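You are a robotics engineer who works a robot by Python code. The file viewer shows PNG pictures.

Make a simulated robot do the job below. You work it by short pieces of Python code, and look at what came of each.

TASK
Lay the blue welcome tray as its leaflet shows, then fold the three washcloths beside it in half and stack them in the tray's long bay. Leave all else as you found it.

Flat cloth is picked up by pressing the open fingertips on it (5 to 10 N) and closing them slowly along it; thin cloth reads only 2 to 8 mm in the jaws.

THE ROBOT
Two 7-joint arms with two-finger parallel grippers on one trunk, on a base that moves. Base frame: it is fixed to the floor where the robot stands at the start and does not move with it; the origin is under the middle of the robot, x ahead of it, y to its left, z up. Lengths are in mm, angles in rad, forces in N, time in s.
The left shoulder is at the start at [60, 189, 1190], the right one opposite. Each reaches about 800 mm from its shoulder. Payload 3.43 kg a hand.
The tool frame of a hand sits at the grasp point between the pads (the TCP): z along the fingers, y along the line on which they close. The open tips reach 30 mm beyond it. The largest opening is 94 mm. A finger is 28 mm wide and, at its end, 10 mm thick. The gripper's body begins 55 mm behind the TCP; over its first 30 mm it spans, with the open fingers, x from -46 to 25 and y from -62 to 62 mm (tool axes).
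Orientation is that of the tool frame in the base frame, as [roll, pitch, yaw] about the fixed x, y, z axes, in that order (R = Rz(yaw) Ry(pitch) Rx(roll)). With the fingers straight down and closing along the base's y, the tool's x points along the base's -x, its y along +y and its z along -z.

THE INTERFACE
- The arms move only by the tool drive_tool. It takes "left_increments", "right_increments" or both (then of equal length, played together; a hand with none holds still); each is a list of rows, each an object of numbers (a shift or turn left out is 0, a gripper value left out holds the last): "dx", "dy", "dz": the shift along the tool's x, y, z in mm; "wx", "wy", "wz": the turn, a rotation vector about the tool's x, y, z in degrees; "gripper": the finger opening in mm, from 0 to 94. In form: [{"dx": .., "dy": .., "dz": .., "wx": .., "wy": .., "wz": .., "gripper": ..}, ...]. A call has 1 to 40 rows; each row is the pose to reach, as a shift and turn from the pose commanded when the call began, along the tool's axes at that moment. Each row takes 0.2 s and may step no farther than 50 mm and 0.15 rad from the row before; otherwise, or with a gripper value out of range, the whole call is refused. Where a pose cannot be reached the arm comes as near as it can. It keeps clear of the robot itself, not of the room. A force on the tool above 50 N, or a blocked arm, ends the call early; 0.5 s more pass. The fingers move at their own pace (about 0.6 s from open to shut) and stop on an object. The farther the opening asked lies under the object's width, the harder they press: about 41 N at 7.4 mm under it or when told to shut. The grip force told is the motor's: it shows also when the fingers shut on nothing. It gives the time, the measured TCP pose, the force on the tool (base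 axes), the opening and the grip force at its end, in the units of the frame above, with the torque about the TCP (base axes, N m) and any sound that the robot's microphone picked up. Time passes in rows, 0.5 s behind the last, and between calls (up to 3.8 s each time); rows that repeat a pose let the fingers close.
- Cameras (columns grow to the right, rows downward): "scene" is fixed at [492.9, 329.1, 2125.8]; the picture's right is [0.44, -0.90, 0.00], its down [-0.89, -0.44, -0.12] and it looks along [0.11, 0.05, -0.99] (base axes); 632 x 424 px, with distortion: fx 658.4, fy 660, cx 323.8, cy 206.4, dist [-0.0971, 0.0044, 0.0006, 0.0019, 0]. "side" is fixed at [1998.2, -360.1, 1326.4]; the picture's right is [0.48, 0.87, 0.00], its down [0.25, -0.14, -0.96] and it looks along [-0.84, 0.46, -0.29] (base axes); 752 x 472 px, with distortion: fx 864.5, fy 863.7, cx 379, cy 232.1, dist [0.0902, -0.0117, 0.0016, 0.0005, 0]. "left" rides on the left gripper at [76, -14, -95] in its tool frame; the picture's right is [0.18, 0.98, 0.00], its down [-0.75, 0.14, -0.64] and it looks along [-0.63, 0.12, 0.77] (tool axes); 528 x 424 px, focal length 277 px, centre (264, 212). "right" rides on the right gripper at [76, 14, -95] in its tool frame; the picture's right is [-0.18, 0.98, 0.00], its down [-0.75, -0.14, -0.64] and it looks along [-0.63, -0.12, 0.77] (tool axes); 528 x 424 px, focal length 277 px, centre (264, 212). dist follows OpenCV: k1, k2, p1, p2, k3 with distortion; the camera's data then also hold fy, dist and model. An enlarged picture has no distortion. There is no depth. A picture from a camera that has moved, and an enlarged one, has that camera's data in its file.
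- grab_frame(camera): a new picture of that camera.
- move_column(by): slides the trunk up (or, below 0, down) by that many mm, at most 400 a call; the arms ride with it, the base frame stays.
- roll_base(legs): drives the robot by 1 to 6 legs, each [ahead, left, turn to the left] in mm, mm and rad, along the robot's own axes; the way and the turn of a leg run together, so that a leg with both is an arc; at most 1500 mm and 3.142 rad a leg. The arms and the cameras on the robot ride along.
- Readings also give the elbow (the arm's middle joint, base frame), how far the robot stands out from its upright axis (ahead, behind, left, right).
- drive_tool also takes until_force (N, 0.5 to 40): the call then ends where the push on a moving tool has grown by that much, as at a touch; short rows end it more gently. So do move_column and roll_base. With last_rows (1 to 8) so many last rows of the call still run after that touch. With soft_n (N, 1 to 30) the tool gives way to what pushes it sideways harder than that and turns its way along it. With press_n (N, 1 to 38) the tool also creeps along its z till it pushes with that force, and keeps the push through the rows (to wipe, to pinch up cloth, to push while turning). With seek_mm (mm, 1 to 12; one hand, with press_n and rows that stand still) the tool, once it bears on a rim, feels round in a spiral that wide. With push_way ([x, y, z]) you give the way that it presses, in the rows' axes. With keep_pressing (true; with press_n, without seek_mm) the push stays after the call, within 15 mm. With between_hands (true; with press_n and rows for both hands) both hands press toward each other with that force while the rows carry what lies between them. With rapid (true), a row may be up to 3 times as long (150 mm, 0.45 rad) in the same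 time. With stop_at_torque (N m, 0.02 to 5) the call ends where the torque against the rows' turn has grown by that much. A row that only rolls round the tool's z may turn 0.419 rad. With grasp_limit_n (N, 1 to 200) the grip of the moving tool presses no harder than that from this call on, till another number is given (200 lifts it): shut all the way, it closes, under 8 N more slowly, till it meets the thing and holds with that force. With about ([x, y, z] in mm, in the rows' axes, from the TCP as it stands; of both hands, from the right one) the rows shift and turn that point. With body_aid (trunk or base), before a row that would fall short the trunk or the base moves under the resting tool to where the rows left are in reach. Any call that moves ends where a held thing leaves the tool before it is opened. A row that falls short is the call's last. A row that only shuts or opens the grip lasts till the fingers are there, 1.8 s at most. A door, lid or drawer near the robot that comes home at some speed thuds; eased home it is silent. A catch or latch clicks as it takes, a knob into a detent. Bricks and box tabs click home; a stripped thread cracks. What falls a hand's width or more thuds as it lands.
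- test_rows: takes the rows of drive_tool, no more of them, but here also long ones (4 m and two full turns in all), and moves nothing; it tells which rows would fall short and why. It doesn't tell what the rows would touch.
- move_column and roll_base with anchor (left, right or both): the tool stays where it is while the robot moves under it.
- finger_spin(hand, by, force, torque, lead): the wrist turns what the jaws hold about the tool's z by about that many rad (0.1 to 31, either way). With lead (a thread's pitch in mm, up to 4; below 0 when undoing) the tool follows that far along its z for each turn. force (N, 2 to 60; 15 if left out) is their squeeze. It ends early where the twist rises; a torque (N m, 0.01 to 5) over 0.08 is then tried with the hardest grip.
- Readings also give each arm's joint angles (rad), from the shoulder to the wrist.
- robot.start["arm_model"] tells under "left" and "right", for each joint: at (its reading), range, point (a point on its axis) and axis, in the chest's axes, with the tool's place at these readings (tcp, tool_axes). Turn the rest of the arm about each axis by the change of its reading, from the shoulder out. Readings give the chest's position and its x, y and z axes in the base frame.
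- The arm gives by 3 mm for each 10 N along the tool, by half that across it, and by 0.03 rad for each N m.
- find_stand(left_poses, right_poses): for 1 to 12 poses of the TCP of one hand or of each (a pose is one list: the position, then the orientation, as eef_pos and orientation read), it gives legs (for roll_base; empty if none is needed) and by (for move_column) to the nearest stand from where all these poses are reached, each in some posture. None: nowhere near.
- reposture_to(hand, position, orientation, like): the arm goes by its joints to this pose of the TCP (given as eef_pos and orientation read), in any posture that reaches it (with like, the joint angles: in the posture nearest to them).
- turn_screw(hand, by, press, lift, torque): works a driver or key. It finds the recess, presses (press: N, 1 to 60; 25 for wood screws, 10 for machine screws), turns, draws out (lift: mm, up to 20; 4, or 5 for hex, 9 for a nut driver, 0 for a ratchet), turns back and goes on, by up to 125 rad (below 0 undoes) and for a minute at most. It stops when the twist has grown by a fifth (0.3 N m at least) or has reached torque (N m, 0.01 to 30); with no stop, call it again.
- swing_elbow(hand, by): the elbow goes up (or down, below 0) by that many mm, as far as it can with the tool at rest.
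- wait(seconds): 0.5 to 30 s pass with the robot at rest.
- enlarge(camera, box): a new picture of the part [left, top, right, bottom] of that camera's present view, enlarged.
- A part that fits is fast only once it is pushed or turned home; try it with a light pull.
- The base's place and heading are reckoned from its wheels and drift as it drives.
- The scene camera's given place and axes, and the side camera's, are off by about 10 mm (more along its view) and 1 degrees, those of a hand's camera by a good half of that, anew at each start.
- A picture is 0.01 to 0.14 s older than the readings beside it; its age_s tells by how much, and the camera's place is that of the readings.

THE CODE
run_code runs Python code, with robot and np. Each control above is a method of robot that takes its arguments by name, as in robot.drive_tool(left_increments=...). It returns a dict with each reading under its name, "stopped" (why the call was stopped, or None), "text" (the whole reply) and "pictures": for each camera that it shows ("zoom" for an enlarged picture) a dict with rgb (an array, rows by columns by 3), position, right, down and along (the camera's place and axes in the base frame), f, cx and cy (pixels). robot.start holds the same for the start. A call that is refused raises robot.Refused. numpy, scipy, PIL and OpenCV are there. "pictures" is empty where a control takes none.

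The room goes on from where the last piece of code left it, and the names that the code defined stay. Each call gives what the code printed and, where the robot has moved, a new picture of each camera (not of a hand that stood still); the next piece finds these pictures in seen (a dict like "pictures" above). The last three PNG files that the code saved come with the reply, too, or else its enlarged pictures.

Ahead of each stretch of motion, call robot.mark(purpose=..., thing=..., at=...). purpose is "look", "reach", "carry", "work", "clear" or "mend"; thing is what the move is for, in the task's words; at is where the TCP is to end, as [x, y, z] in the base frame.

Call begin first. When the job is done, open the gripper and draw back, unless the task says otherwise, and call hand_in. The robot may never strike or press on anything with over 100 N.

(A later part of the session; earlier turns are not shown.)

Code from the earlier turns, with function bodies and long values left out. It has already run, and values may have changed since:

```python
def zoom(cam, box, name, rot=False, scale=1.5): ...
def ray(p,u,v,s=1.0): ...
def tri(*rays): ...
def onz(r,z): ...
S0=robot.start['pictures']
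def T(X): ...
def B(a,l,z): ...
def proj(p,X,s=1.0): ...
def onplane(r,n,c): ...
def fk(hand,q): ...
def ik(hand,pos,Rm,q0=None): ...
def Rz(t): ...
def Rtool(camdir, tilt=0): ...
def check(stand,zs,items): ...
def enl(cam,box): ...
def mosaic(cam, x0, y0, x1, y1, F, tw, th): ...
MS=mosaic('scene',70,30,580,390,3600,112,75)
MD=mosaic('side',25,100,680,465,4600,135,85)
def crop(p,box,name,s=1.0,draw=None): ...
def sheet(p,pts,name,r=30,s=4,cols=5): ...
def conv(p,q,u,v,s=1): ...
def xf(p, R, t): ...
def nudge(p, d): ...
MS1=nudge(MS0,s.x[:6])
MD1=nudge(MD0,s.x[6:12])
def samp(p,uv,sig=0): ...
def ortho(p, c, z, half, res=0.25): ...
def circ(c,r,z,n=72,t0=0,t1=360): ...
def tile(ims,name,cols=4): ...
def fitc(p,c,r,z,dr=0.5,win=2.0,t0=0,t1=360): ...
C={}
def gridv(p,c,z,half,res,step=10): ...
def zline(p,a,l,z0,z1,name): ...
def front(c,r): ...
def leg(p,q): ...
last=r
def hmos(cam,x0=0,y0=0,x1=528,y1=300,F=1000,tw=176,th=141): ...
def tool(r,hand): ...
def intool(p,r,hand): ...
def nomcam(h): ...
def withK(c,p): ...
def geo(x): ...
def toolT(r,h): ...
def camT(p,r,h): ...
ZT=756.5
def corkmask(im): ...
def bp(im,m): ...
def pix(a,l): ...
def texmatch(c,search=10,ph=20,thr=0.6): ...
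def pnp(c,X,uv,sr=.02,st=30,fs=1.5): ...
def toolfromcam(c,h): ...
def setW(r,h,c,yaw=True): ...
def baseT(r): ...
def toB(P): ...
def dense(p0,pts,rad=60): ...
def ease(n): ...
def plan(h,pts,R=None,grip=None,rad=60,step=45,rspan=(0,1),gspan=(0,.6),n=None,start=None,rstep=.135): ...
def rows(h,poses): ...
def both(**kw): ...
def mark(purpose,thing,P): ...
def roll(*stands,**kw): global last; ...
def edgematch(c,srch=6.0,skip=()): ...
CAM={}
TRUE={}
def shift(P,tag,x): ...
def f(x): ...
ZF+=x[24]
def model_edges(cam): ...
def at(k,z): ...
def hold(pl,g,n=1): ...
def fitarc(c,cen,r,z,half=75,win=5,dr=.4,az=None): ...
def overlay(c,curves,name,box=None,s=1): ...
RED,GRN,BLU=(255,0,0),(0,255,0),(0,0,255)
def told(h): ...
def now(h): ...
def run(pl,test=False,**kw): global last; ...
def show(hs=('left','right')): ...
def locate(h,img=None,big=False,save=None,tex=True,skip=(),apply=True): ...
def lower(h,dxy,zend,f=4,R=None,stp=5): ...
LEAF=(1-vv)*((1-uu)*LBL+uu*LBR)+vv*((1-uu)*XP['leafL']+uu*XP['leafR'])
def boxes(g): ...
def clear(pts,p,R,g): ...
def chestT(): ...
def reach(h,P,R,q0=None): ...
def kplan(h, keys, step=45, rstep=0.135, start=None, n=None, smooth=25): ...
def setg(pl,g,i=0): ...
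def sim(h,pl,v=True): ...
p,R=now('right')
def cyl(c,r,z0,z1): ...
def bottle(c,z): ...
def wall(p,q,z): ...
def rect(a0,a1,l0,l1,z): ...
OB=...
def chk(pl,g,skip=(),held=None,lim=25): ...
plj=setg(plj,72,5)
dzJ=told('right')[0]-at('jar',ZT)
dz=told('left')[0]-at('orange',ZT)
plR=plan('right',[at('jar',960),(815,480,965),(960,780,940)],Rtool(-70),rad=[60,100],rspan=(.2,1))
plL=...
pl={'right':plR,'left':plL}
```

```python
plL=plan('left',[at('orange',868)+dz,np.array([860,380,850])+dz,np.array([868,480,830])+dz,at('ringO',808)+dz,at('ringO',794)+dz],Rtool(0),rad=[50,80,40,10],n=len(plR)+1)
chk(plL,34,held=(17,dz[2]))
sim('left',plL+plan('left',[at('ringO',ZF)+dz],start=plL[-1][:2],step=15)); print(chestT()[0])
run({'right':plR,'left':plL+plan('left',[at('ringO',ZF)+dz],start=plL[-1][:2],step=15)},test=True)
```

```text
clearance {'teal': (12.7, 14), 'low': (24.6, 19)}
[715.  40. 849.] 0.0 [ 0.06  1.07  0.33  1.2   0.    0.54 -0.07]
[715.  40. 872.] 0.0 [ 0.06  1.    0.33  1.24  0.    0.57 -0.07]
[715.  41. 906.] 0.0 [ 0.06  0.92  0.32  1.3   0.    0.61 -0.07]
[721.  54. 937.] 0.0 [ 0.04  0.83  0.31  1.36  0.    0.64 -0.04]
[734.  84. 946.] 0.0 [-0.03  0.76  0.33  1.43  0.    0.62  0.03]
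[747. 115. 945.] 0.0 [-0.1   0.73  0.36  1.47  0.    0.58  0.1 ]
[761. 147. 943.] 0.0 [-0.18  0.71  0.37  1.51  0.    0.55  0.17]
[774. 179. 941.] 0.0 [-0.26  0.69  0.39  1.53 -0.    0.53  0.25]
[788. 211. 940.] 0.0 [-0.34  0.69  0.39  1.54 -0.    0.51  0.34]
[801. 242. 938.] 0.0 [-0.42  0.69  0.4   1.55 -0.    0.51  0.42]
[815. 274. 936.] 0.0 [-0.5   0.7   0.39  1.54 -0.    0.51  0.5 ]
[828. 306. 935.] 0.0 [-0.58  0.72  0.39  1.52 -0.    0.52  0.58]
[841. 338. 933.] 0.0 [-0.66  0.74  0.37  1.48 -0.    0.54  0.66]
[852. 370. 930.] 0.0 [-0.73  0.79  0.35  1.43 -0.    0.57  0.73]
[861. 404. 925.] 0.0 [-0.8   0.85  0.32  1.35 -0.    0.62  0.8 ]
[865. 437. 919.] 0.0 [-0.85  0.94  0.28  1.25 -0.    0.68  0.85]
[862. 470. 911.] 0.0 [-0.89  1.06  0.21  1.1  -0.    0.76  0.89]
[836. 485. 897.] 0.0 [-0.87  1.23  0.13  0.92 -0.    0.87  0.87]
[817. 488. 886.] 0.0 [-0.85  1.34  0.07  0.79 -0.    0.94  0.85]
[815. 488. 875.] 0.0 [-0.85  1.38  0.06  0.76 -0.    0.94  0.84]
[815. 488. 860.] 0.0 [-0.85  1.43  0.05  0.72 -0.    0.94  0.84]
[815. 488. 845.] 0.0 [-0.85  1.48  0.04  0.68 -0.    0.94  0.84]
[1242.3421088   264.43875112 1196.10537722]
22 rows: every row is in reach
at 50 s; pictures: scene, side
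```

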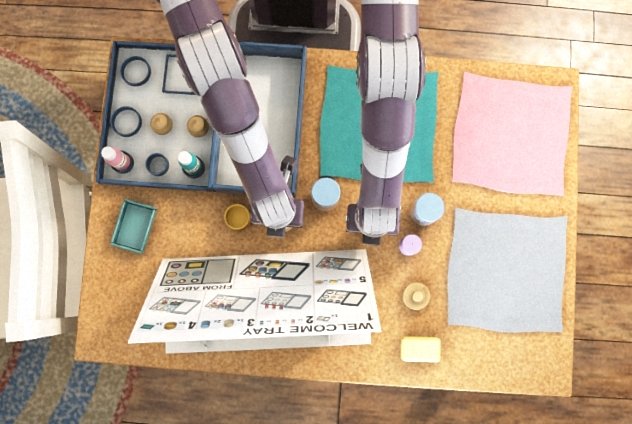

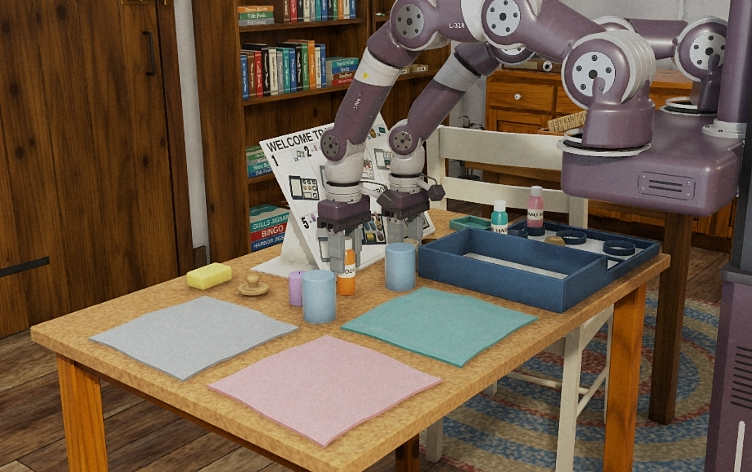

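```python
plL=plan('left',[at('orange',868)+dz,np.array([878,380,850])+dz,np.array([880,484,830])+dz,at('ringO',808)+dz,at('ringO',794)+dz],Rtool(0),rad=[50,80,40,10],n=len(plR)+2)
chk(plL,34,held=(17,dz[2])); print([int(np.linalg.norm(a[0][:2]-b[0][:2])) for a,b in zip(plR,plL)])
mark('carry','orange bottle',at('ringO',ZF)+dz)
run({'right':plR,'left':plL})
c=locate('left',save='a.png'); t,R=TRUE['left']; zb=t[2]-dz[2]
x=fitarc(c,t,17,zb,half=65); print('foot',x,'ring',C['ringO'][:2])
overlay(c,[(circ(x,17,zb),GRN),(circ(C['ringO'],19.5,783.5),RED)],'b.png',(500,100,1100,600),1.3)
```

```text
clearance {'low': (24.6, 20)}
[176, 176, 175, 178, 187, 197, 207, 217, 227, 237, 246, 255, 264, 271, 279, 286, 295, 299, 318]
right off aim by [ 1.8 -0.   2.1] 0.008
left off aim by [2.4 0.6 1. ] 0.011
t 55.1 rows 21 stopped: None []
right T [961.8 780.  942.1] az -69.8 z [ 0.007 -0.001 -1.   ] gap 50.2 grip 12.0 F [0.1, -0.4, -1.0] q [ 0.98  0.84 -0.01  1.91 -0.02  0.4   0.26]
left T [817.6 488.5 875.6] az -0.3 z [ 0.007 -0.006 -1.   ] gap 32.8 grip 11.8 F [0.2, 0.1, -1.1] q [-0.85  1.36  0.09  0.75  0.    0.94  0.84]
left edges 92 (0.47) tex 70 (0.21) true [816.3 492.3 876.5] corr [-1.3  3.8  0.9] rot [0.49 0.14 0.12] sd [0.2 0.1 0.2] z [ 0.005  0.003 -1.   ]
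  OFF [-0.2 -1.   1.1]
foot [816.10359719 491.94268262] ring [814.72022792 486.72140557]
at 55 s; pictures: scene, right, left, side, a.png, b.png
```

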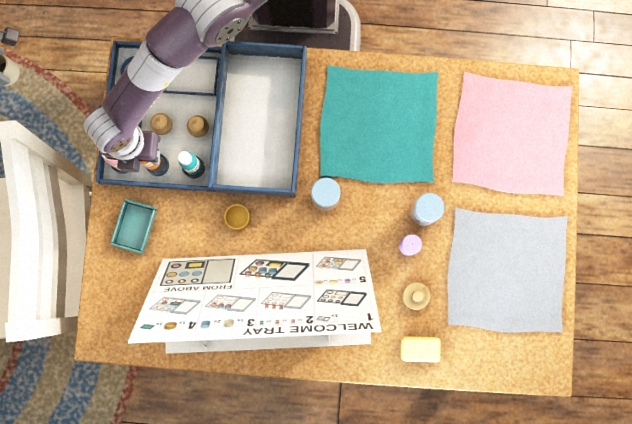

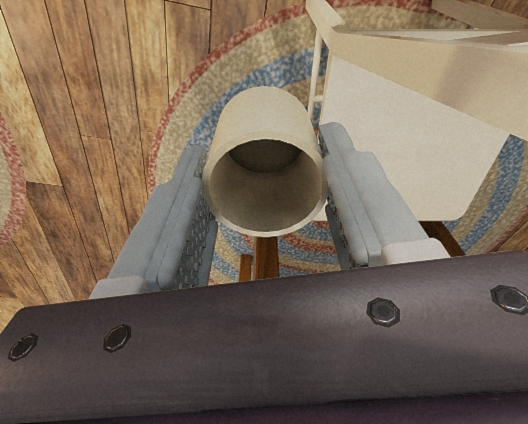

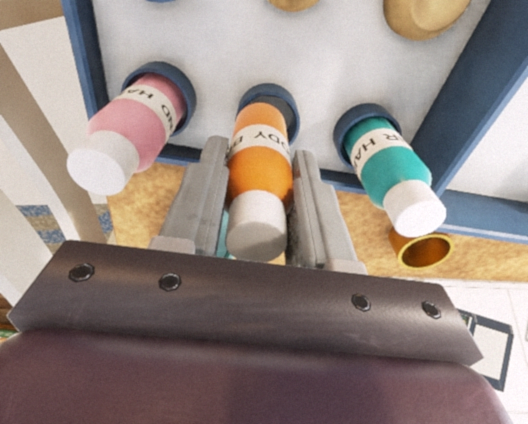

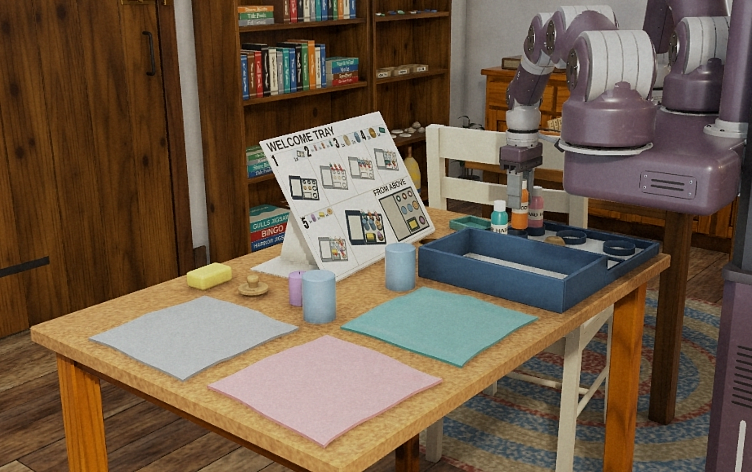

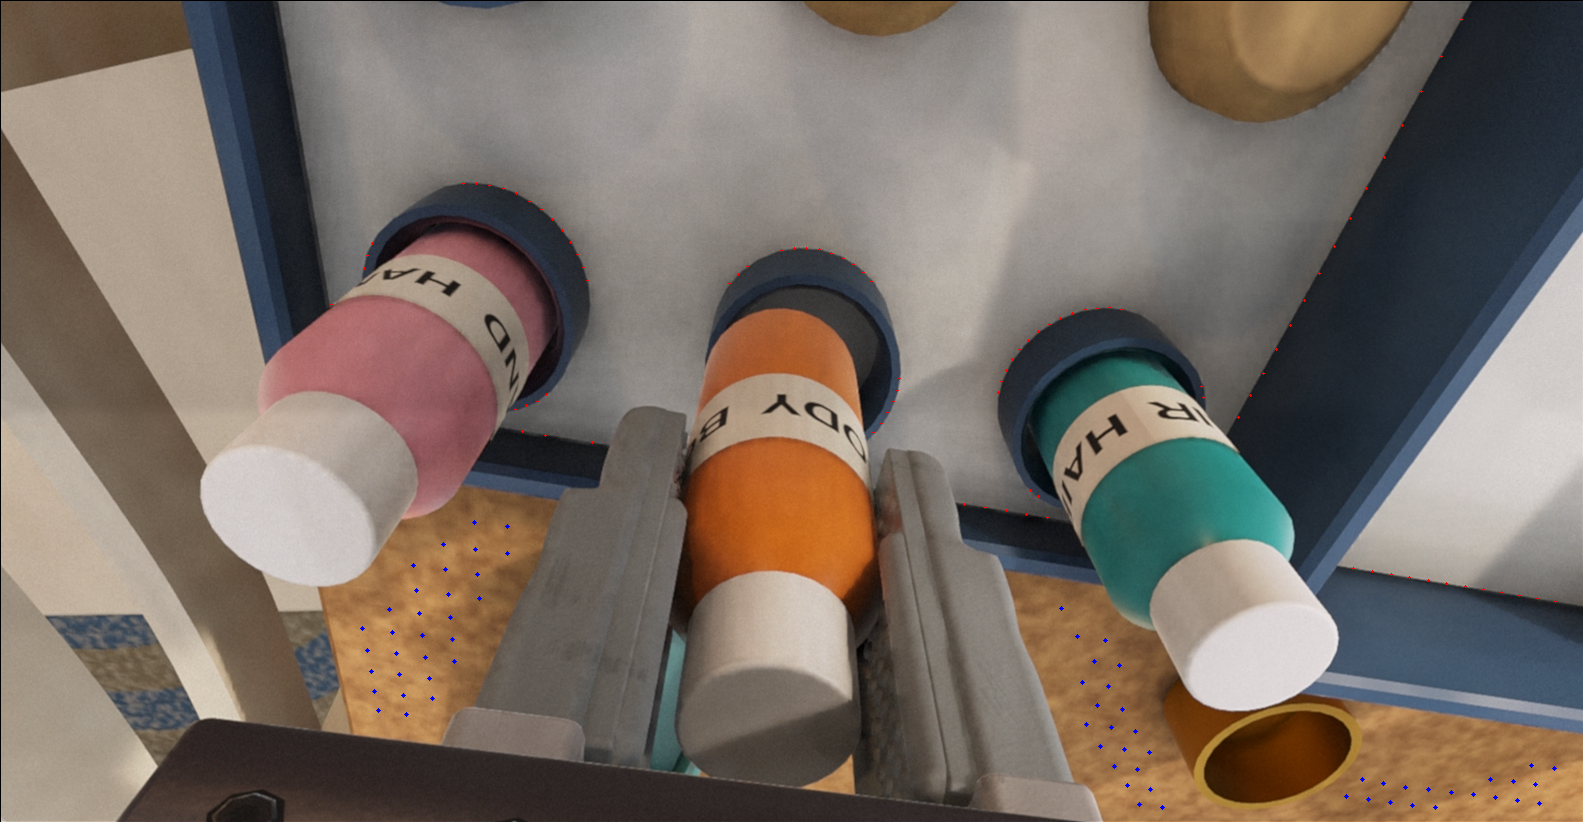

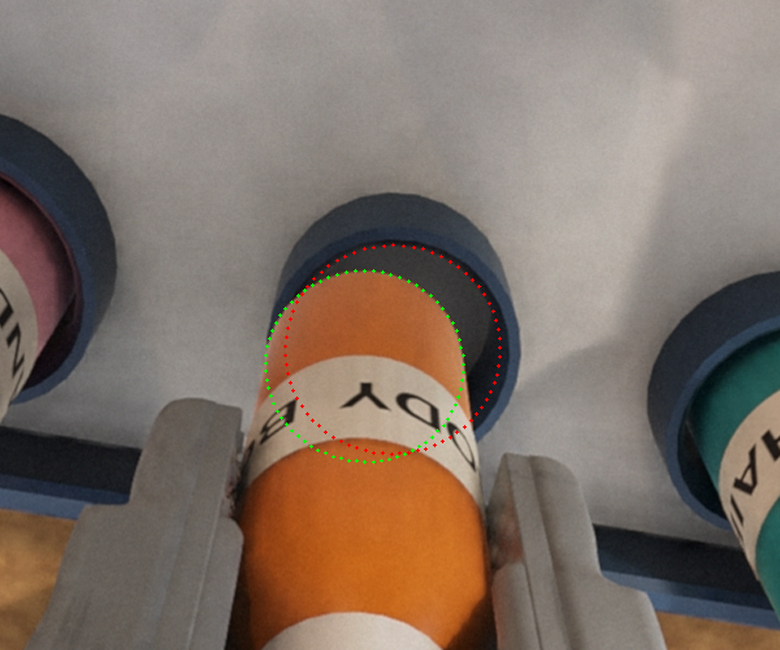

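```python
for a_,b_ in(((19,123),(591,141)),((8,340),(428,128))):
    print(tri(ray(MS1,*conv(S0['scene'],MS,*a_)),ray(MD1,*conv(S0['side'],MD,*b_))))
lower('left',C['ringO'][:2]-x,ZF+dz[2]-4)
print(told('left')[0][2]-dz[2]-ZF)
```

```text
(array([853.41978061, 716.92098466, 949.81080861]), [8.583177508967676, 8.583177508967465])
(array([443.66264467, 678.85376259, 947.55104029]), [6.11525837886089, 6.115258378860859])
left off aim by [-0.9  0.   4.6] 0.007
t 57.4 rows 8 stopped: stopped in row 8 (left hand): the force on the tool changed by as much as was asked; the commanded pose now lies on the row's line, as far along as the tool got ["stopped in row 8 (left hand): the force on the tool changed by as much as was asked; the commanded pose now lies on the row's line, as far along as the tool got"]
left T [814.  487.1 845.8] az -0.3 z [ 0.005 -0.004 -1.   ] gap 32.8 grip 11.7 F [0.1, 0.0, -1.0] q [-0.84  1.44  0.09  0.7   0.    0.92  0.83]
0.6194742946718179
at 57 s; pictures: scene, left, side
```

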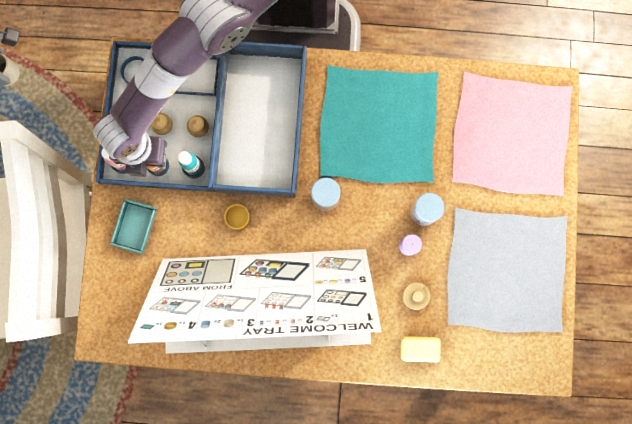

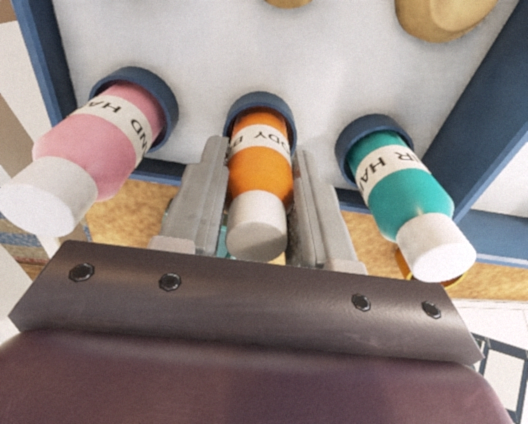

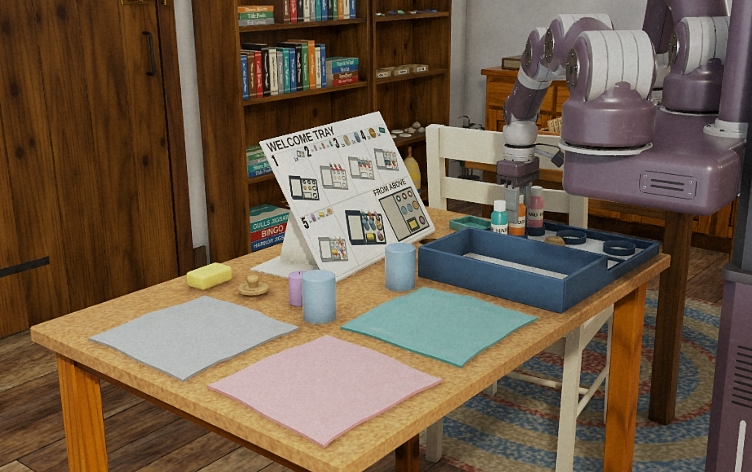

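```python
OB['orange']=bottle(C['ringO'],ZF)
OB['chair']=np.vstack([wall((435,668),(862,708),955),wall((862,708),(858,750),955)])
p,R=now('left')
pl=plan('left',[p+[4,0,85],(800,260,925),at('tumb1',885)],Rtool(-90),rad=[22,80],rspan=(.2,.95),grip=78,gspan=(.3,1))
chk(pl,50); run({'left':pl},test=True)
mark('clear','orange bottle',p+[0,0,30])
run({'left':[(p,R,50)]})
mark('reach','blue tumbler',at('tumb1',826))
run({'left':pl})
c=locate('left',save='a.png'); print(fitc(c,C['tumb1'],29,832.5,win=2),C['tumb1'])
```

```text
clearance {'pink': (15.8, 0), 'teal': (16.6, 0), 'orange': (7.6, 1), 'tumb1': (20.0, 16)}
17 rows: every row is in reach
t 57.9 rows 1 stopped: None []
left T [814.  487.3 845.6] az -0.3 z [ 0.008 -0.006 -1.   ] gap 49.8 grip 0.1 F [0.0, 0.1, 0.1] q [-0.84  1.45  0.08  0.69  0.    0.92  0.83]
t 62.0 rows 17 stopped: None []
left T [772.9 130.3 886.6] az -90.0 z [ 0.004 -0.003 -1.   ] gap 77.8 grip 0.1 F [0.0, 0.2, -0.2] q [-0.13  0.78  0.49  1.45 -0.    0.42 -1.44]
left edges 7 (0.05) tex 134 (0.31) true [772.  125.9 885.2] corr [-0.9 -4.4 -1.4] rot [0.07 0.5  0.08] sd [0.2 0.2 0.2] z [-0.005 -0.002 -1.   ]
  OFF [-1.1 -5.4 -0.3]
[771.54406992 130.48056028  28.91803   ] [771.70918201 130.56643554  28.9869765  832.5       ]
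at 62 s; pictures: scene, left, side, a.png
```

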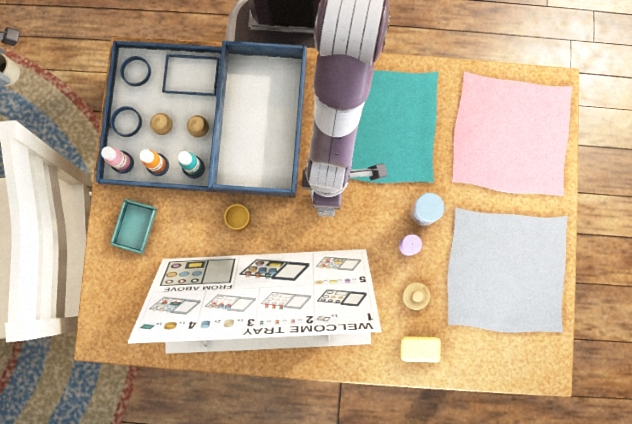

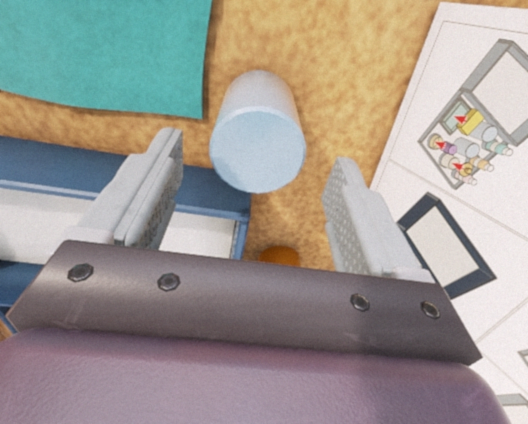

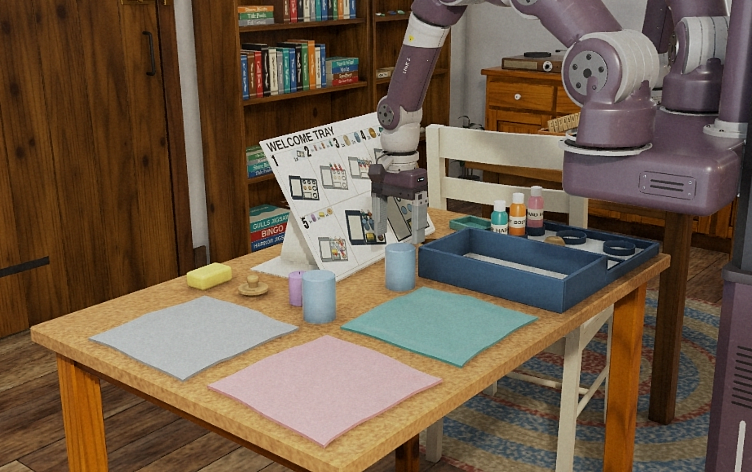

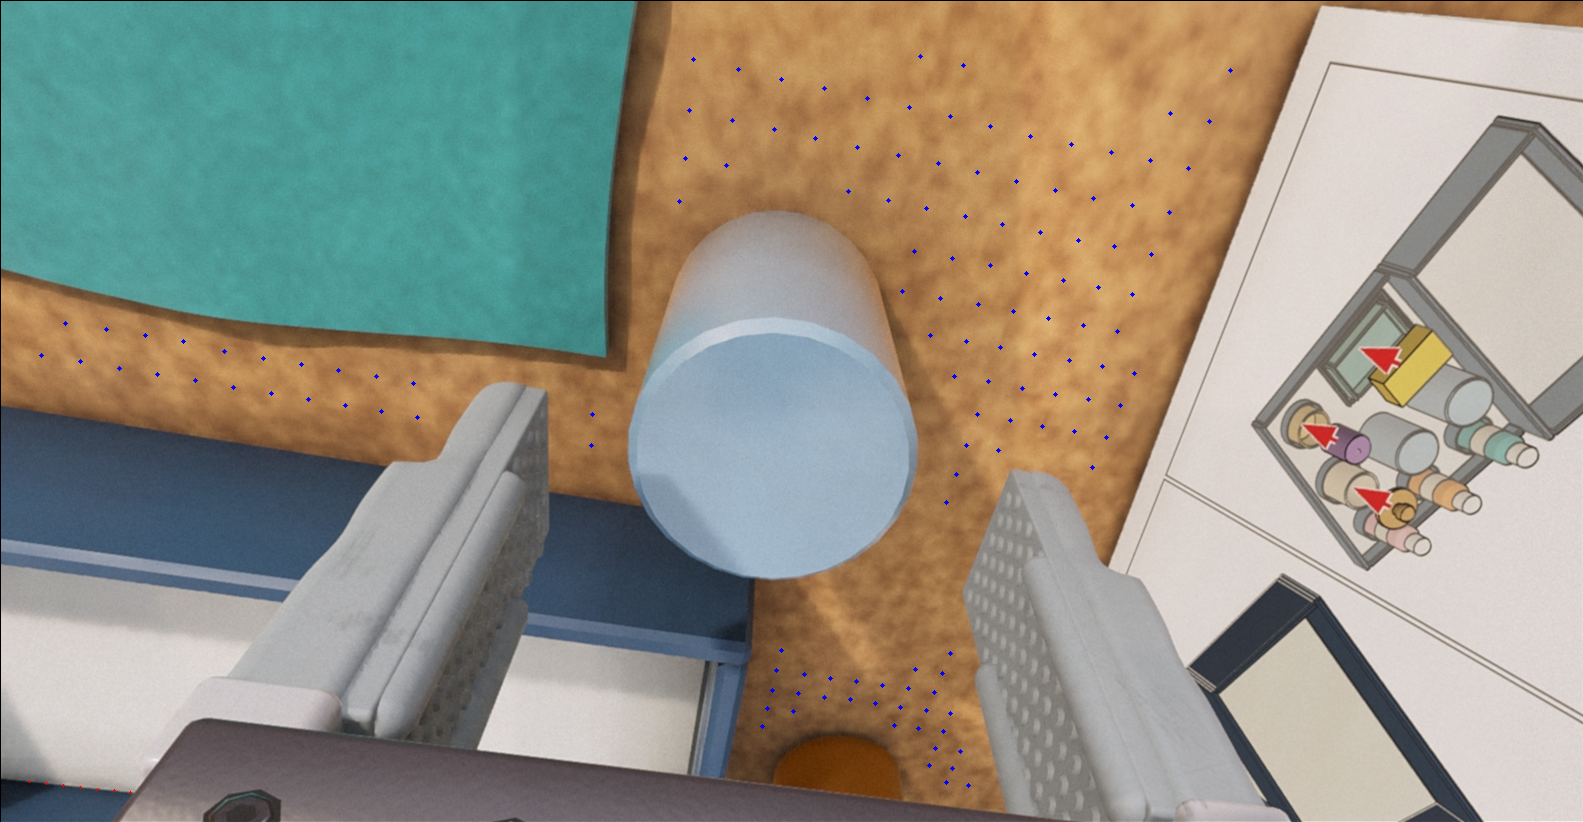

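```python
def pick(h,k,z,R,thing,lim=15,P=None):
    P=at(k,z) if P is None else P
    mark('reach',thing,P); run({h:hold(plan(h,[P],R,step=30),0)},grasp_limit_n=lim); OB.pop(k,None)
    d=np.array([0,0,told(h)[0][2]-ZT]); print('TCP above foot',d[2],'xy',(told(h)[0]-P)[:2].round(1)); return d
dz=pick('left','tumb1',826,Rtool(-90),'blue tumbler')
if 52<last['left_finger_gap']<62:
    pl=plan('left',[at('tumb1',850)+dz,np.array([905,340,845])+dz,at('peg2',825)+dz+[0,-3,0],at('peg2',799)+dz+[0,-3,0]],Rtool(-90),rad=[30,90,22])
    chk(pl,58,held=(29,dz[2]))
    mark('carry','blue tumbler',at('peg2',ZF)+dz); run({'left':pl})
    c=locate('left',save='a.png'); t,R=TRUE['left']; zb=t[2]-dz[2]
    x=fitarc(c,t,29,zb,half=55); top=fitc(c,t,29,zb+76,win=3); print('foot',x,'top',top,'peg',C['peg2'][:2])
    overlay(c,[(circ(x,29,zb),GRN),(circ(C['peg2'],23.5,ZF),RED),(circ(top,top[2],zb+76),BLU)],'b.png',(450,100,1150,820),1.2)
```

```text
t 64.4 rows 3 stopped: None []
left T [771.9 129.6 825.5] az -90.1 z [ 0.013 -0.005 -1.   ] gap 58.0 grip 12.7 F [-0.1, -0.2, -0.1] q [-0.14  0.95  0.5   1.34 -0.01  0.36 -1.42]
TCP above foot 69.02230696963909 xy [ 0.1 -0.9]
clearance {'bay': (18.8, 9), 'peg2': (10.0, 12)}
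t 67.4 rows 13 stopped: None []
left T [902.8 484.5 868.2] az -90.0 z [ 0.006 -0.007 -1.   ] gap 58.0 grip 12.8 F [-0.1, 0.2, -1.3] q [-0.97  1.08  0.32  1.06  0.    0.68 -0.6 ]
left edges 150 (0.28) tex 42 (0.19) true [903.4 487.4 870.2] corr [0.6 2.9 2. ] rot [0.24 0.32 0.23] sd [0.1 0.2 0.1] z [ 0.    -0.003 -1.   ]
  OFF [-0.5 -2.5  1.7]
foot [902.9842989  487.97937025] top [902.81930911 488.03104564  29.19316513] peg [903.0068487 487.8363792]
at 67 s; pictures: scene, left, side, a.png, b.png
```

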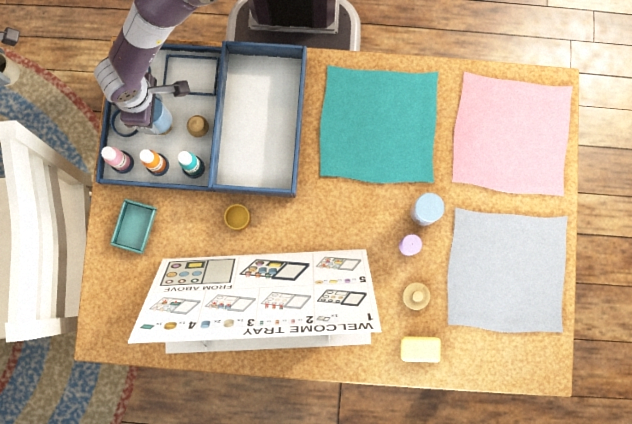

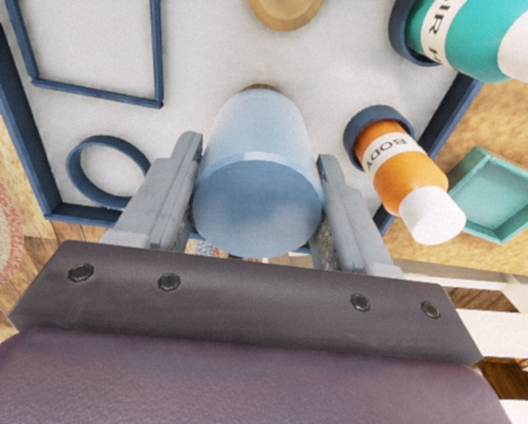

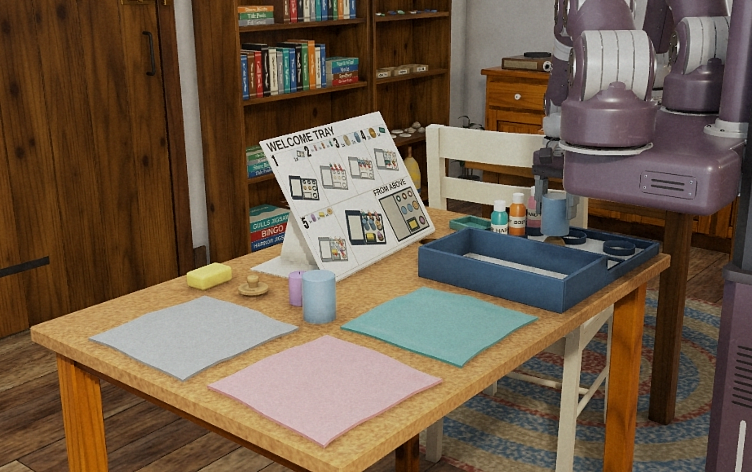

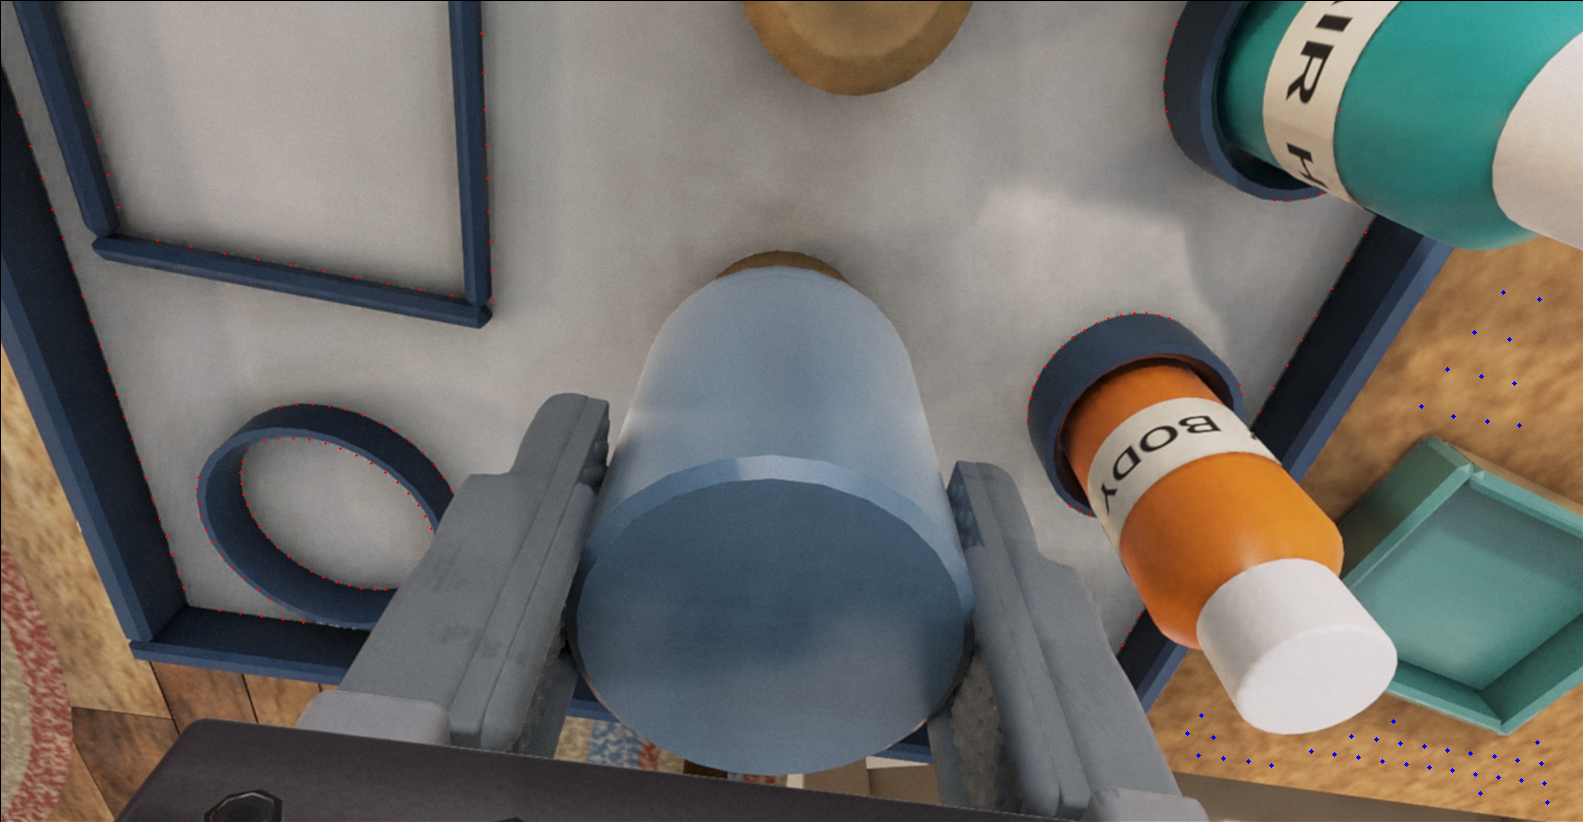

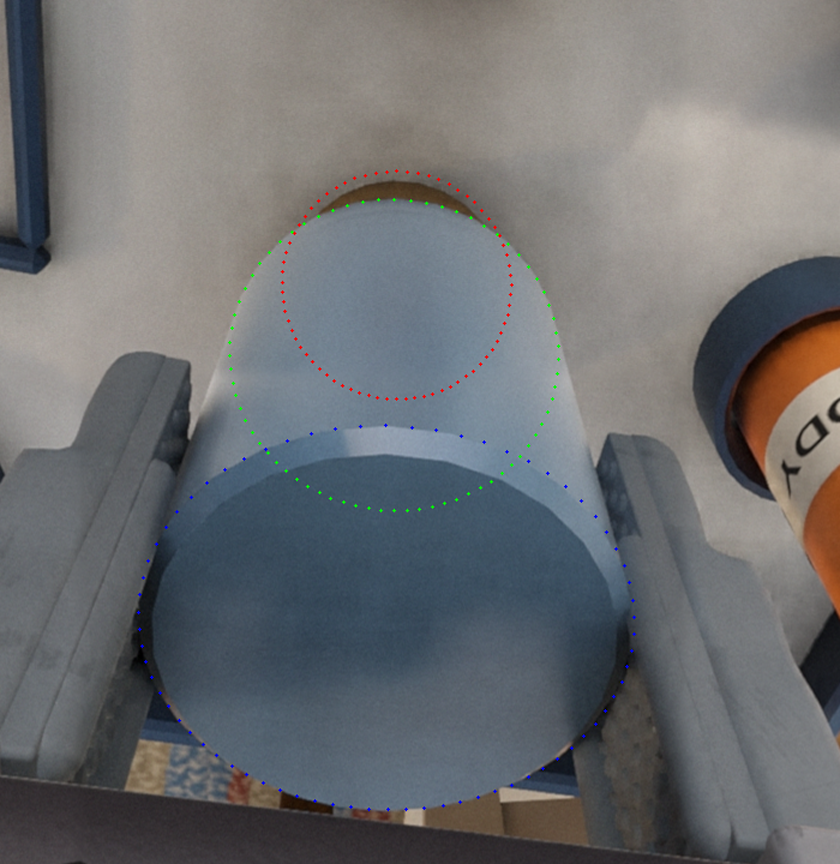

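```python
lower('left',C['peg2'][:2]-x,ZF+dz[2]-4); gap=told('left')[0][2]-dz[2]-ZF; print('foot over floor',gap)
if abs(gap)<2.5:
    OB['tumbA']=cyl(C['peg2'],29,ZF,843); p,R=now('left')
    pl=plan('left',[p+[0,0,65],(885,330,905),at('tumb2',900),at('tumb2',885)],Rtool(-90),rad=[22,80,15],grip=78,gspan=(.3,1)); chk(pl,74)
    mark('clear','blue tumbler',p+[0,0,30]); run({'left':[(p,R,74)]})
    mark('reach','second blue tumbler',at('tumb2',826)); run({'left':pl})
    c=locate('left',save='a.png'); print(fitc(c,C['tumb2'],29,832.5,win=2),C['tumb2'])
```

```text
left off aim by [0.4 0.5 5.6] 0.006
t 69.7 rows 9 stopped: stopped in row 9 (left hand): the force on the tool changed by as much as was asked; the commanded pose now lies on the row's line, as far along as the tool got ["stopped in row 9 (left hand): the force on the tool changed by as much as was asked; the commanded pose now lies on the row's line, as far along as the tool got"]
left T [903.8 487.7 835.2] az -89.8 z [ 0.006 -0.004 -1.   ] gap 58.0 grip 12.4 F [0.5, 0.1, -1.4] q [-0.98  1.18  0.31  1.    0.    0.65 -0.6 ]
foot over floor 1.581926417702789
clearance {'orange': (17.1, 0), 'tumbA': (7.2, 1), 'teal': (18.4, 4), 'tumb2': (21.5, 16)}
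t 70.3 rows 1 stopped: None []
left T [904.  487.7 835.3] az -89.8 z [ 0.006 -0.005 -1.   ] gap 74.0 grip 0.1 F [0.1, 0.0, -0.1] q [-0.98  1.18  0.31  1.    0.    0.65 -0.6 ]
left off aim by [-3.9  0.4 -2. ] 0.008
t 74.7 rows 17 stopped: None []
left T [752.2 -76.4 883. ] az -90.2 z [ 0.007  0.002 -1.   ] gap 78.0 grip 0.0 F [0.1, 0.1, -0.1] q [ 0.33  0.9   0.44  1.25  0.    0.56 -1.91]
left edges 0 (-1.00) tex 311 (0.18) true [753.4 -80.9 881.5] corr [ 1.1 -4.6 -1.5] rot [-0.21  0.46  0.21] sd [0.1 0.1 0.1] z [-0.001 -0.002 -1.   ]
  OFF [ 0.6 -7.   0.2]
[755.83705287 -76.74186458  28.94847006] [756.10933586 -76.7206565   28.9257851  832.5       ]
at 75 s; pictures: scene, left, side, a.png
```

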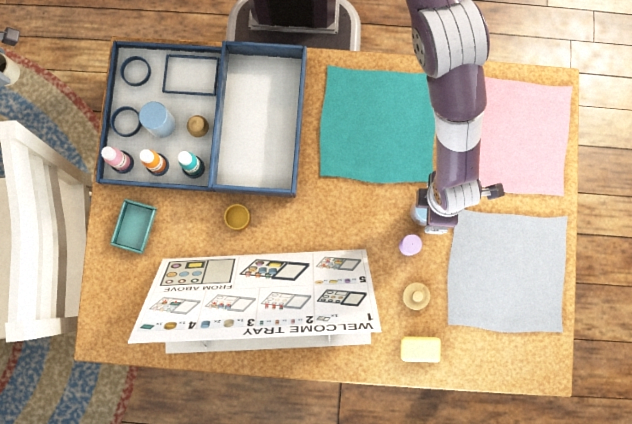

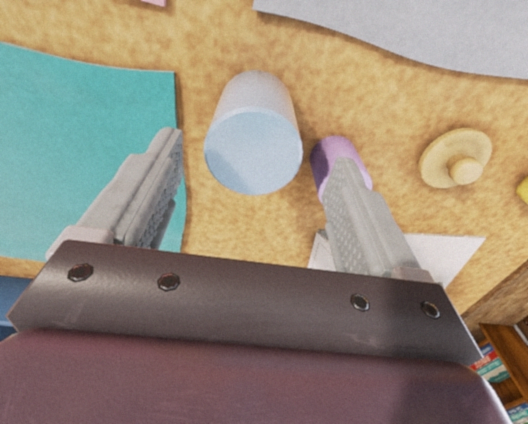

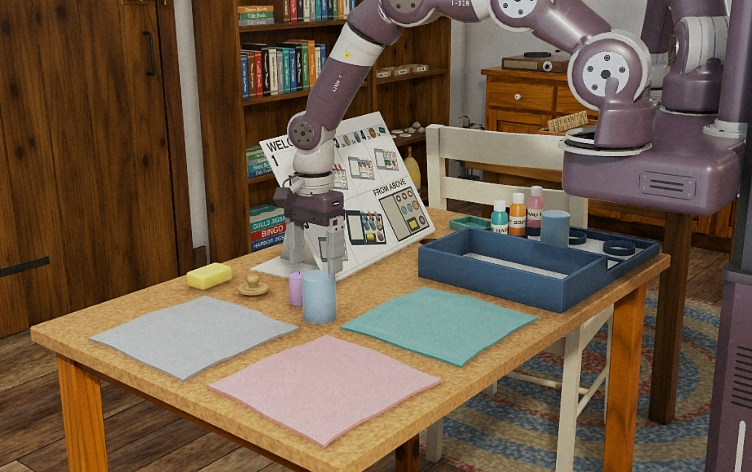

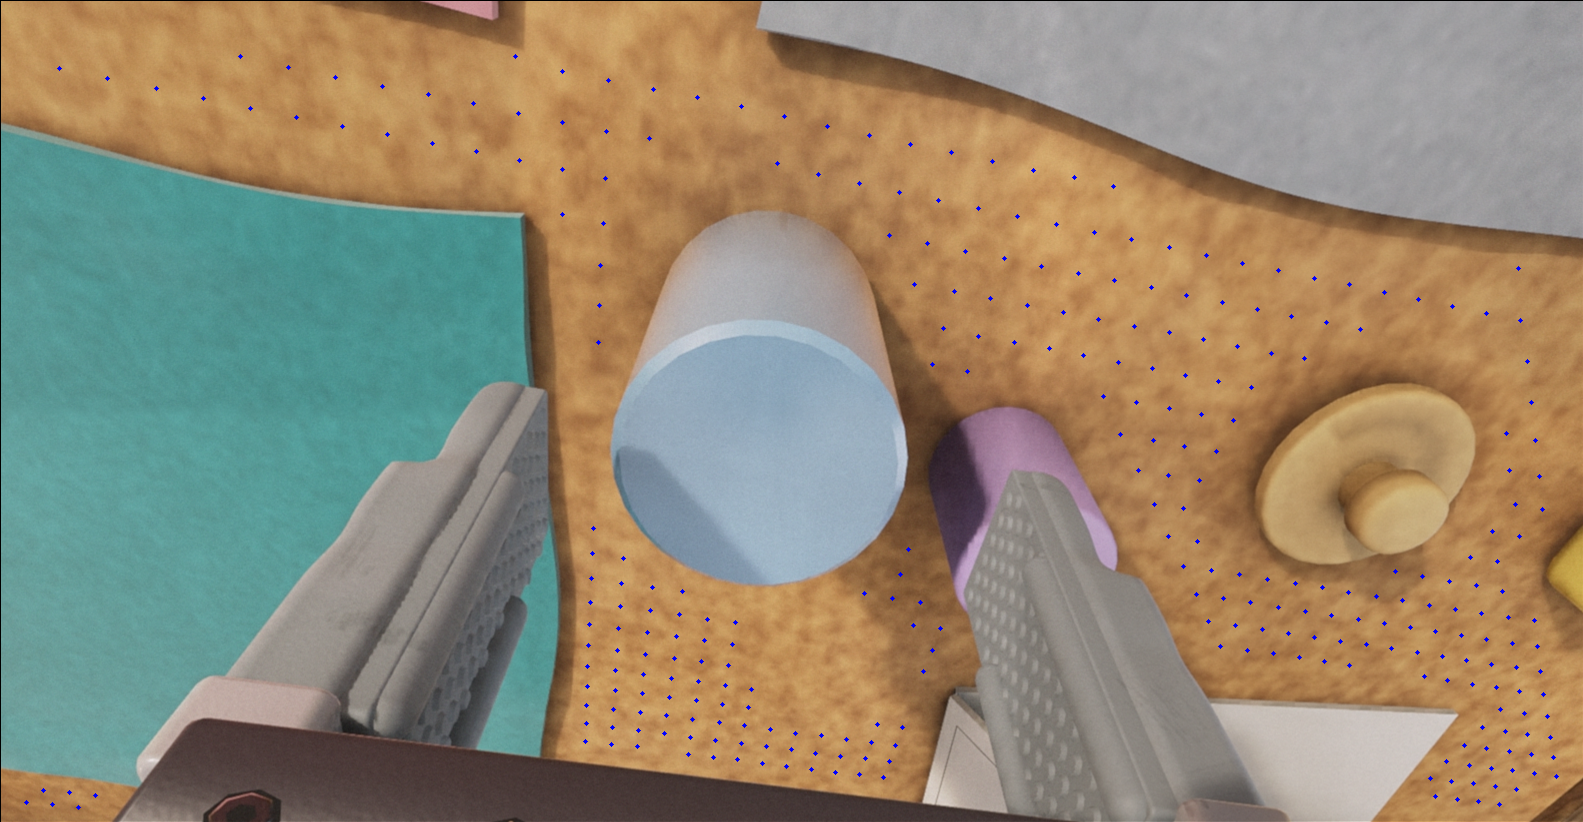

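```python
chk(plan('left',[at('tumb2',827)],Rtool(-90),step=15),78)
dz=pick('left','tumb2',827,Rtool(-90),'second blue tumbler')
if 52<last['left_finger_gap']<62:
    pl=plan('left',[at('tumb2',835)+dz,np.array([900,250,845])+dz,at('peg1',843)+dz+[0,-4,0],at('peg1',799)+dz+[0,-4,0]],Rtool(-90),rad=[45,90,16])
    chk(pl,58,held=(29,dz[2]))
    mark('carry','second blue tumbler',at('peg1',ZF)+dz); run({'left':pl})
    c=locate('left',save='a.png'); t,R=TRUE['left']; zb=t[2]-dz[2]
    x=fitarc(c,t,29,zb,half=55); top=fitc(c,t,29,zb+76,win=3); print('foot',x,'top',top,'peg',C['peg1'][:2])
    overlay(c,[(circ(x,29,zb),GRN),(circ(C['peg1'],21,ZF),RED),(circ(top,top[2],zb+76),BLU)],'b.png',(450,100,1150,820),1.2)
```

```text
clearance {'tumb2': (8.3, 2), 'candle': (2.4, 5)}
t 77.9 rows 3 stopped: None []
left T [756.8 -76.2 827.5] az -90.2 z [ 0.007  0.002 -1.   ] gap 58.8 grip 12.2 F [-0.5, 0.9, 1.6] q [ 0.33  1.03  0.45  1.17  0.    0.49 -1.91]
TCP above foot 71.00997566497028 xy [0.6 0.5]
clearance {'candle': (17.4, 0), 'bay': (9.8, 14), 'peg1': (10.0, 15), 'tumbA': (24.0, 14), 'low': (19.2, 15)}
left off aim by [ 2.7 -0.5  2.4] 0.012
t 81.4 rows 16 stopped: None []
left T [905.4 405.3 872.4] az -90.2 z [ 0.011 -0.002 -1.   ] gap 58.8 grip 11.7 F [-0.1, 0.2, -1.1] q [-0.87  0.85  0.49  1.32  0.02  0.48 -0.72]
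left edges 139 (0.33) tex 49 (0.21) true [904.4 409.7 872.5] corr [-0.9  4.4  0.1] rot [0.16 0.32 0.2 ] sd [0.1 0.2 0.1] z [ 0.005  0.001 -1.   ]
  OFF [-0.3 -2.7  0.3]
foot [904.82555697 409.24444402] top [904.07694961 410.7089076   27.88676714] peg [902.61124901 409.80522847]
at 81 s; pictures: scene, left, side, a.png, b.png
```

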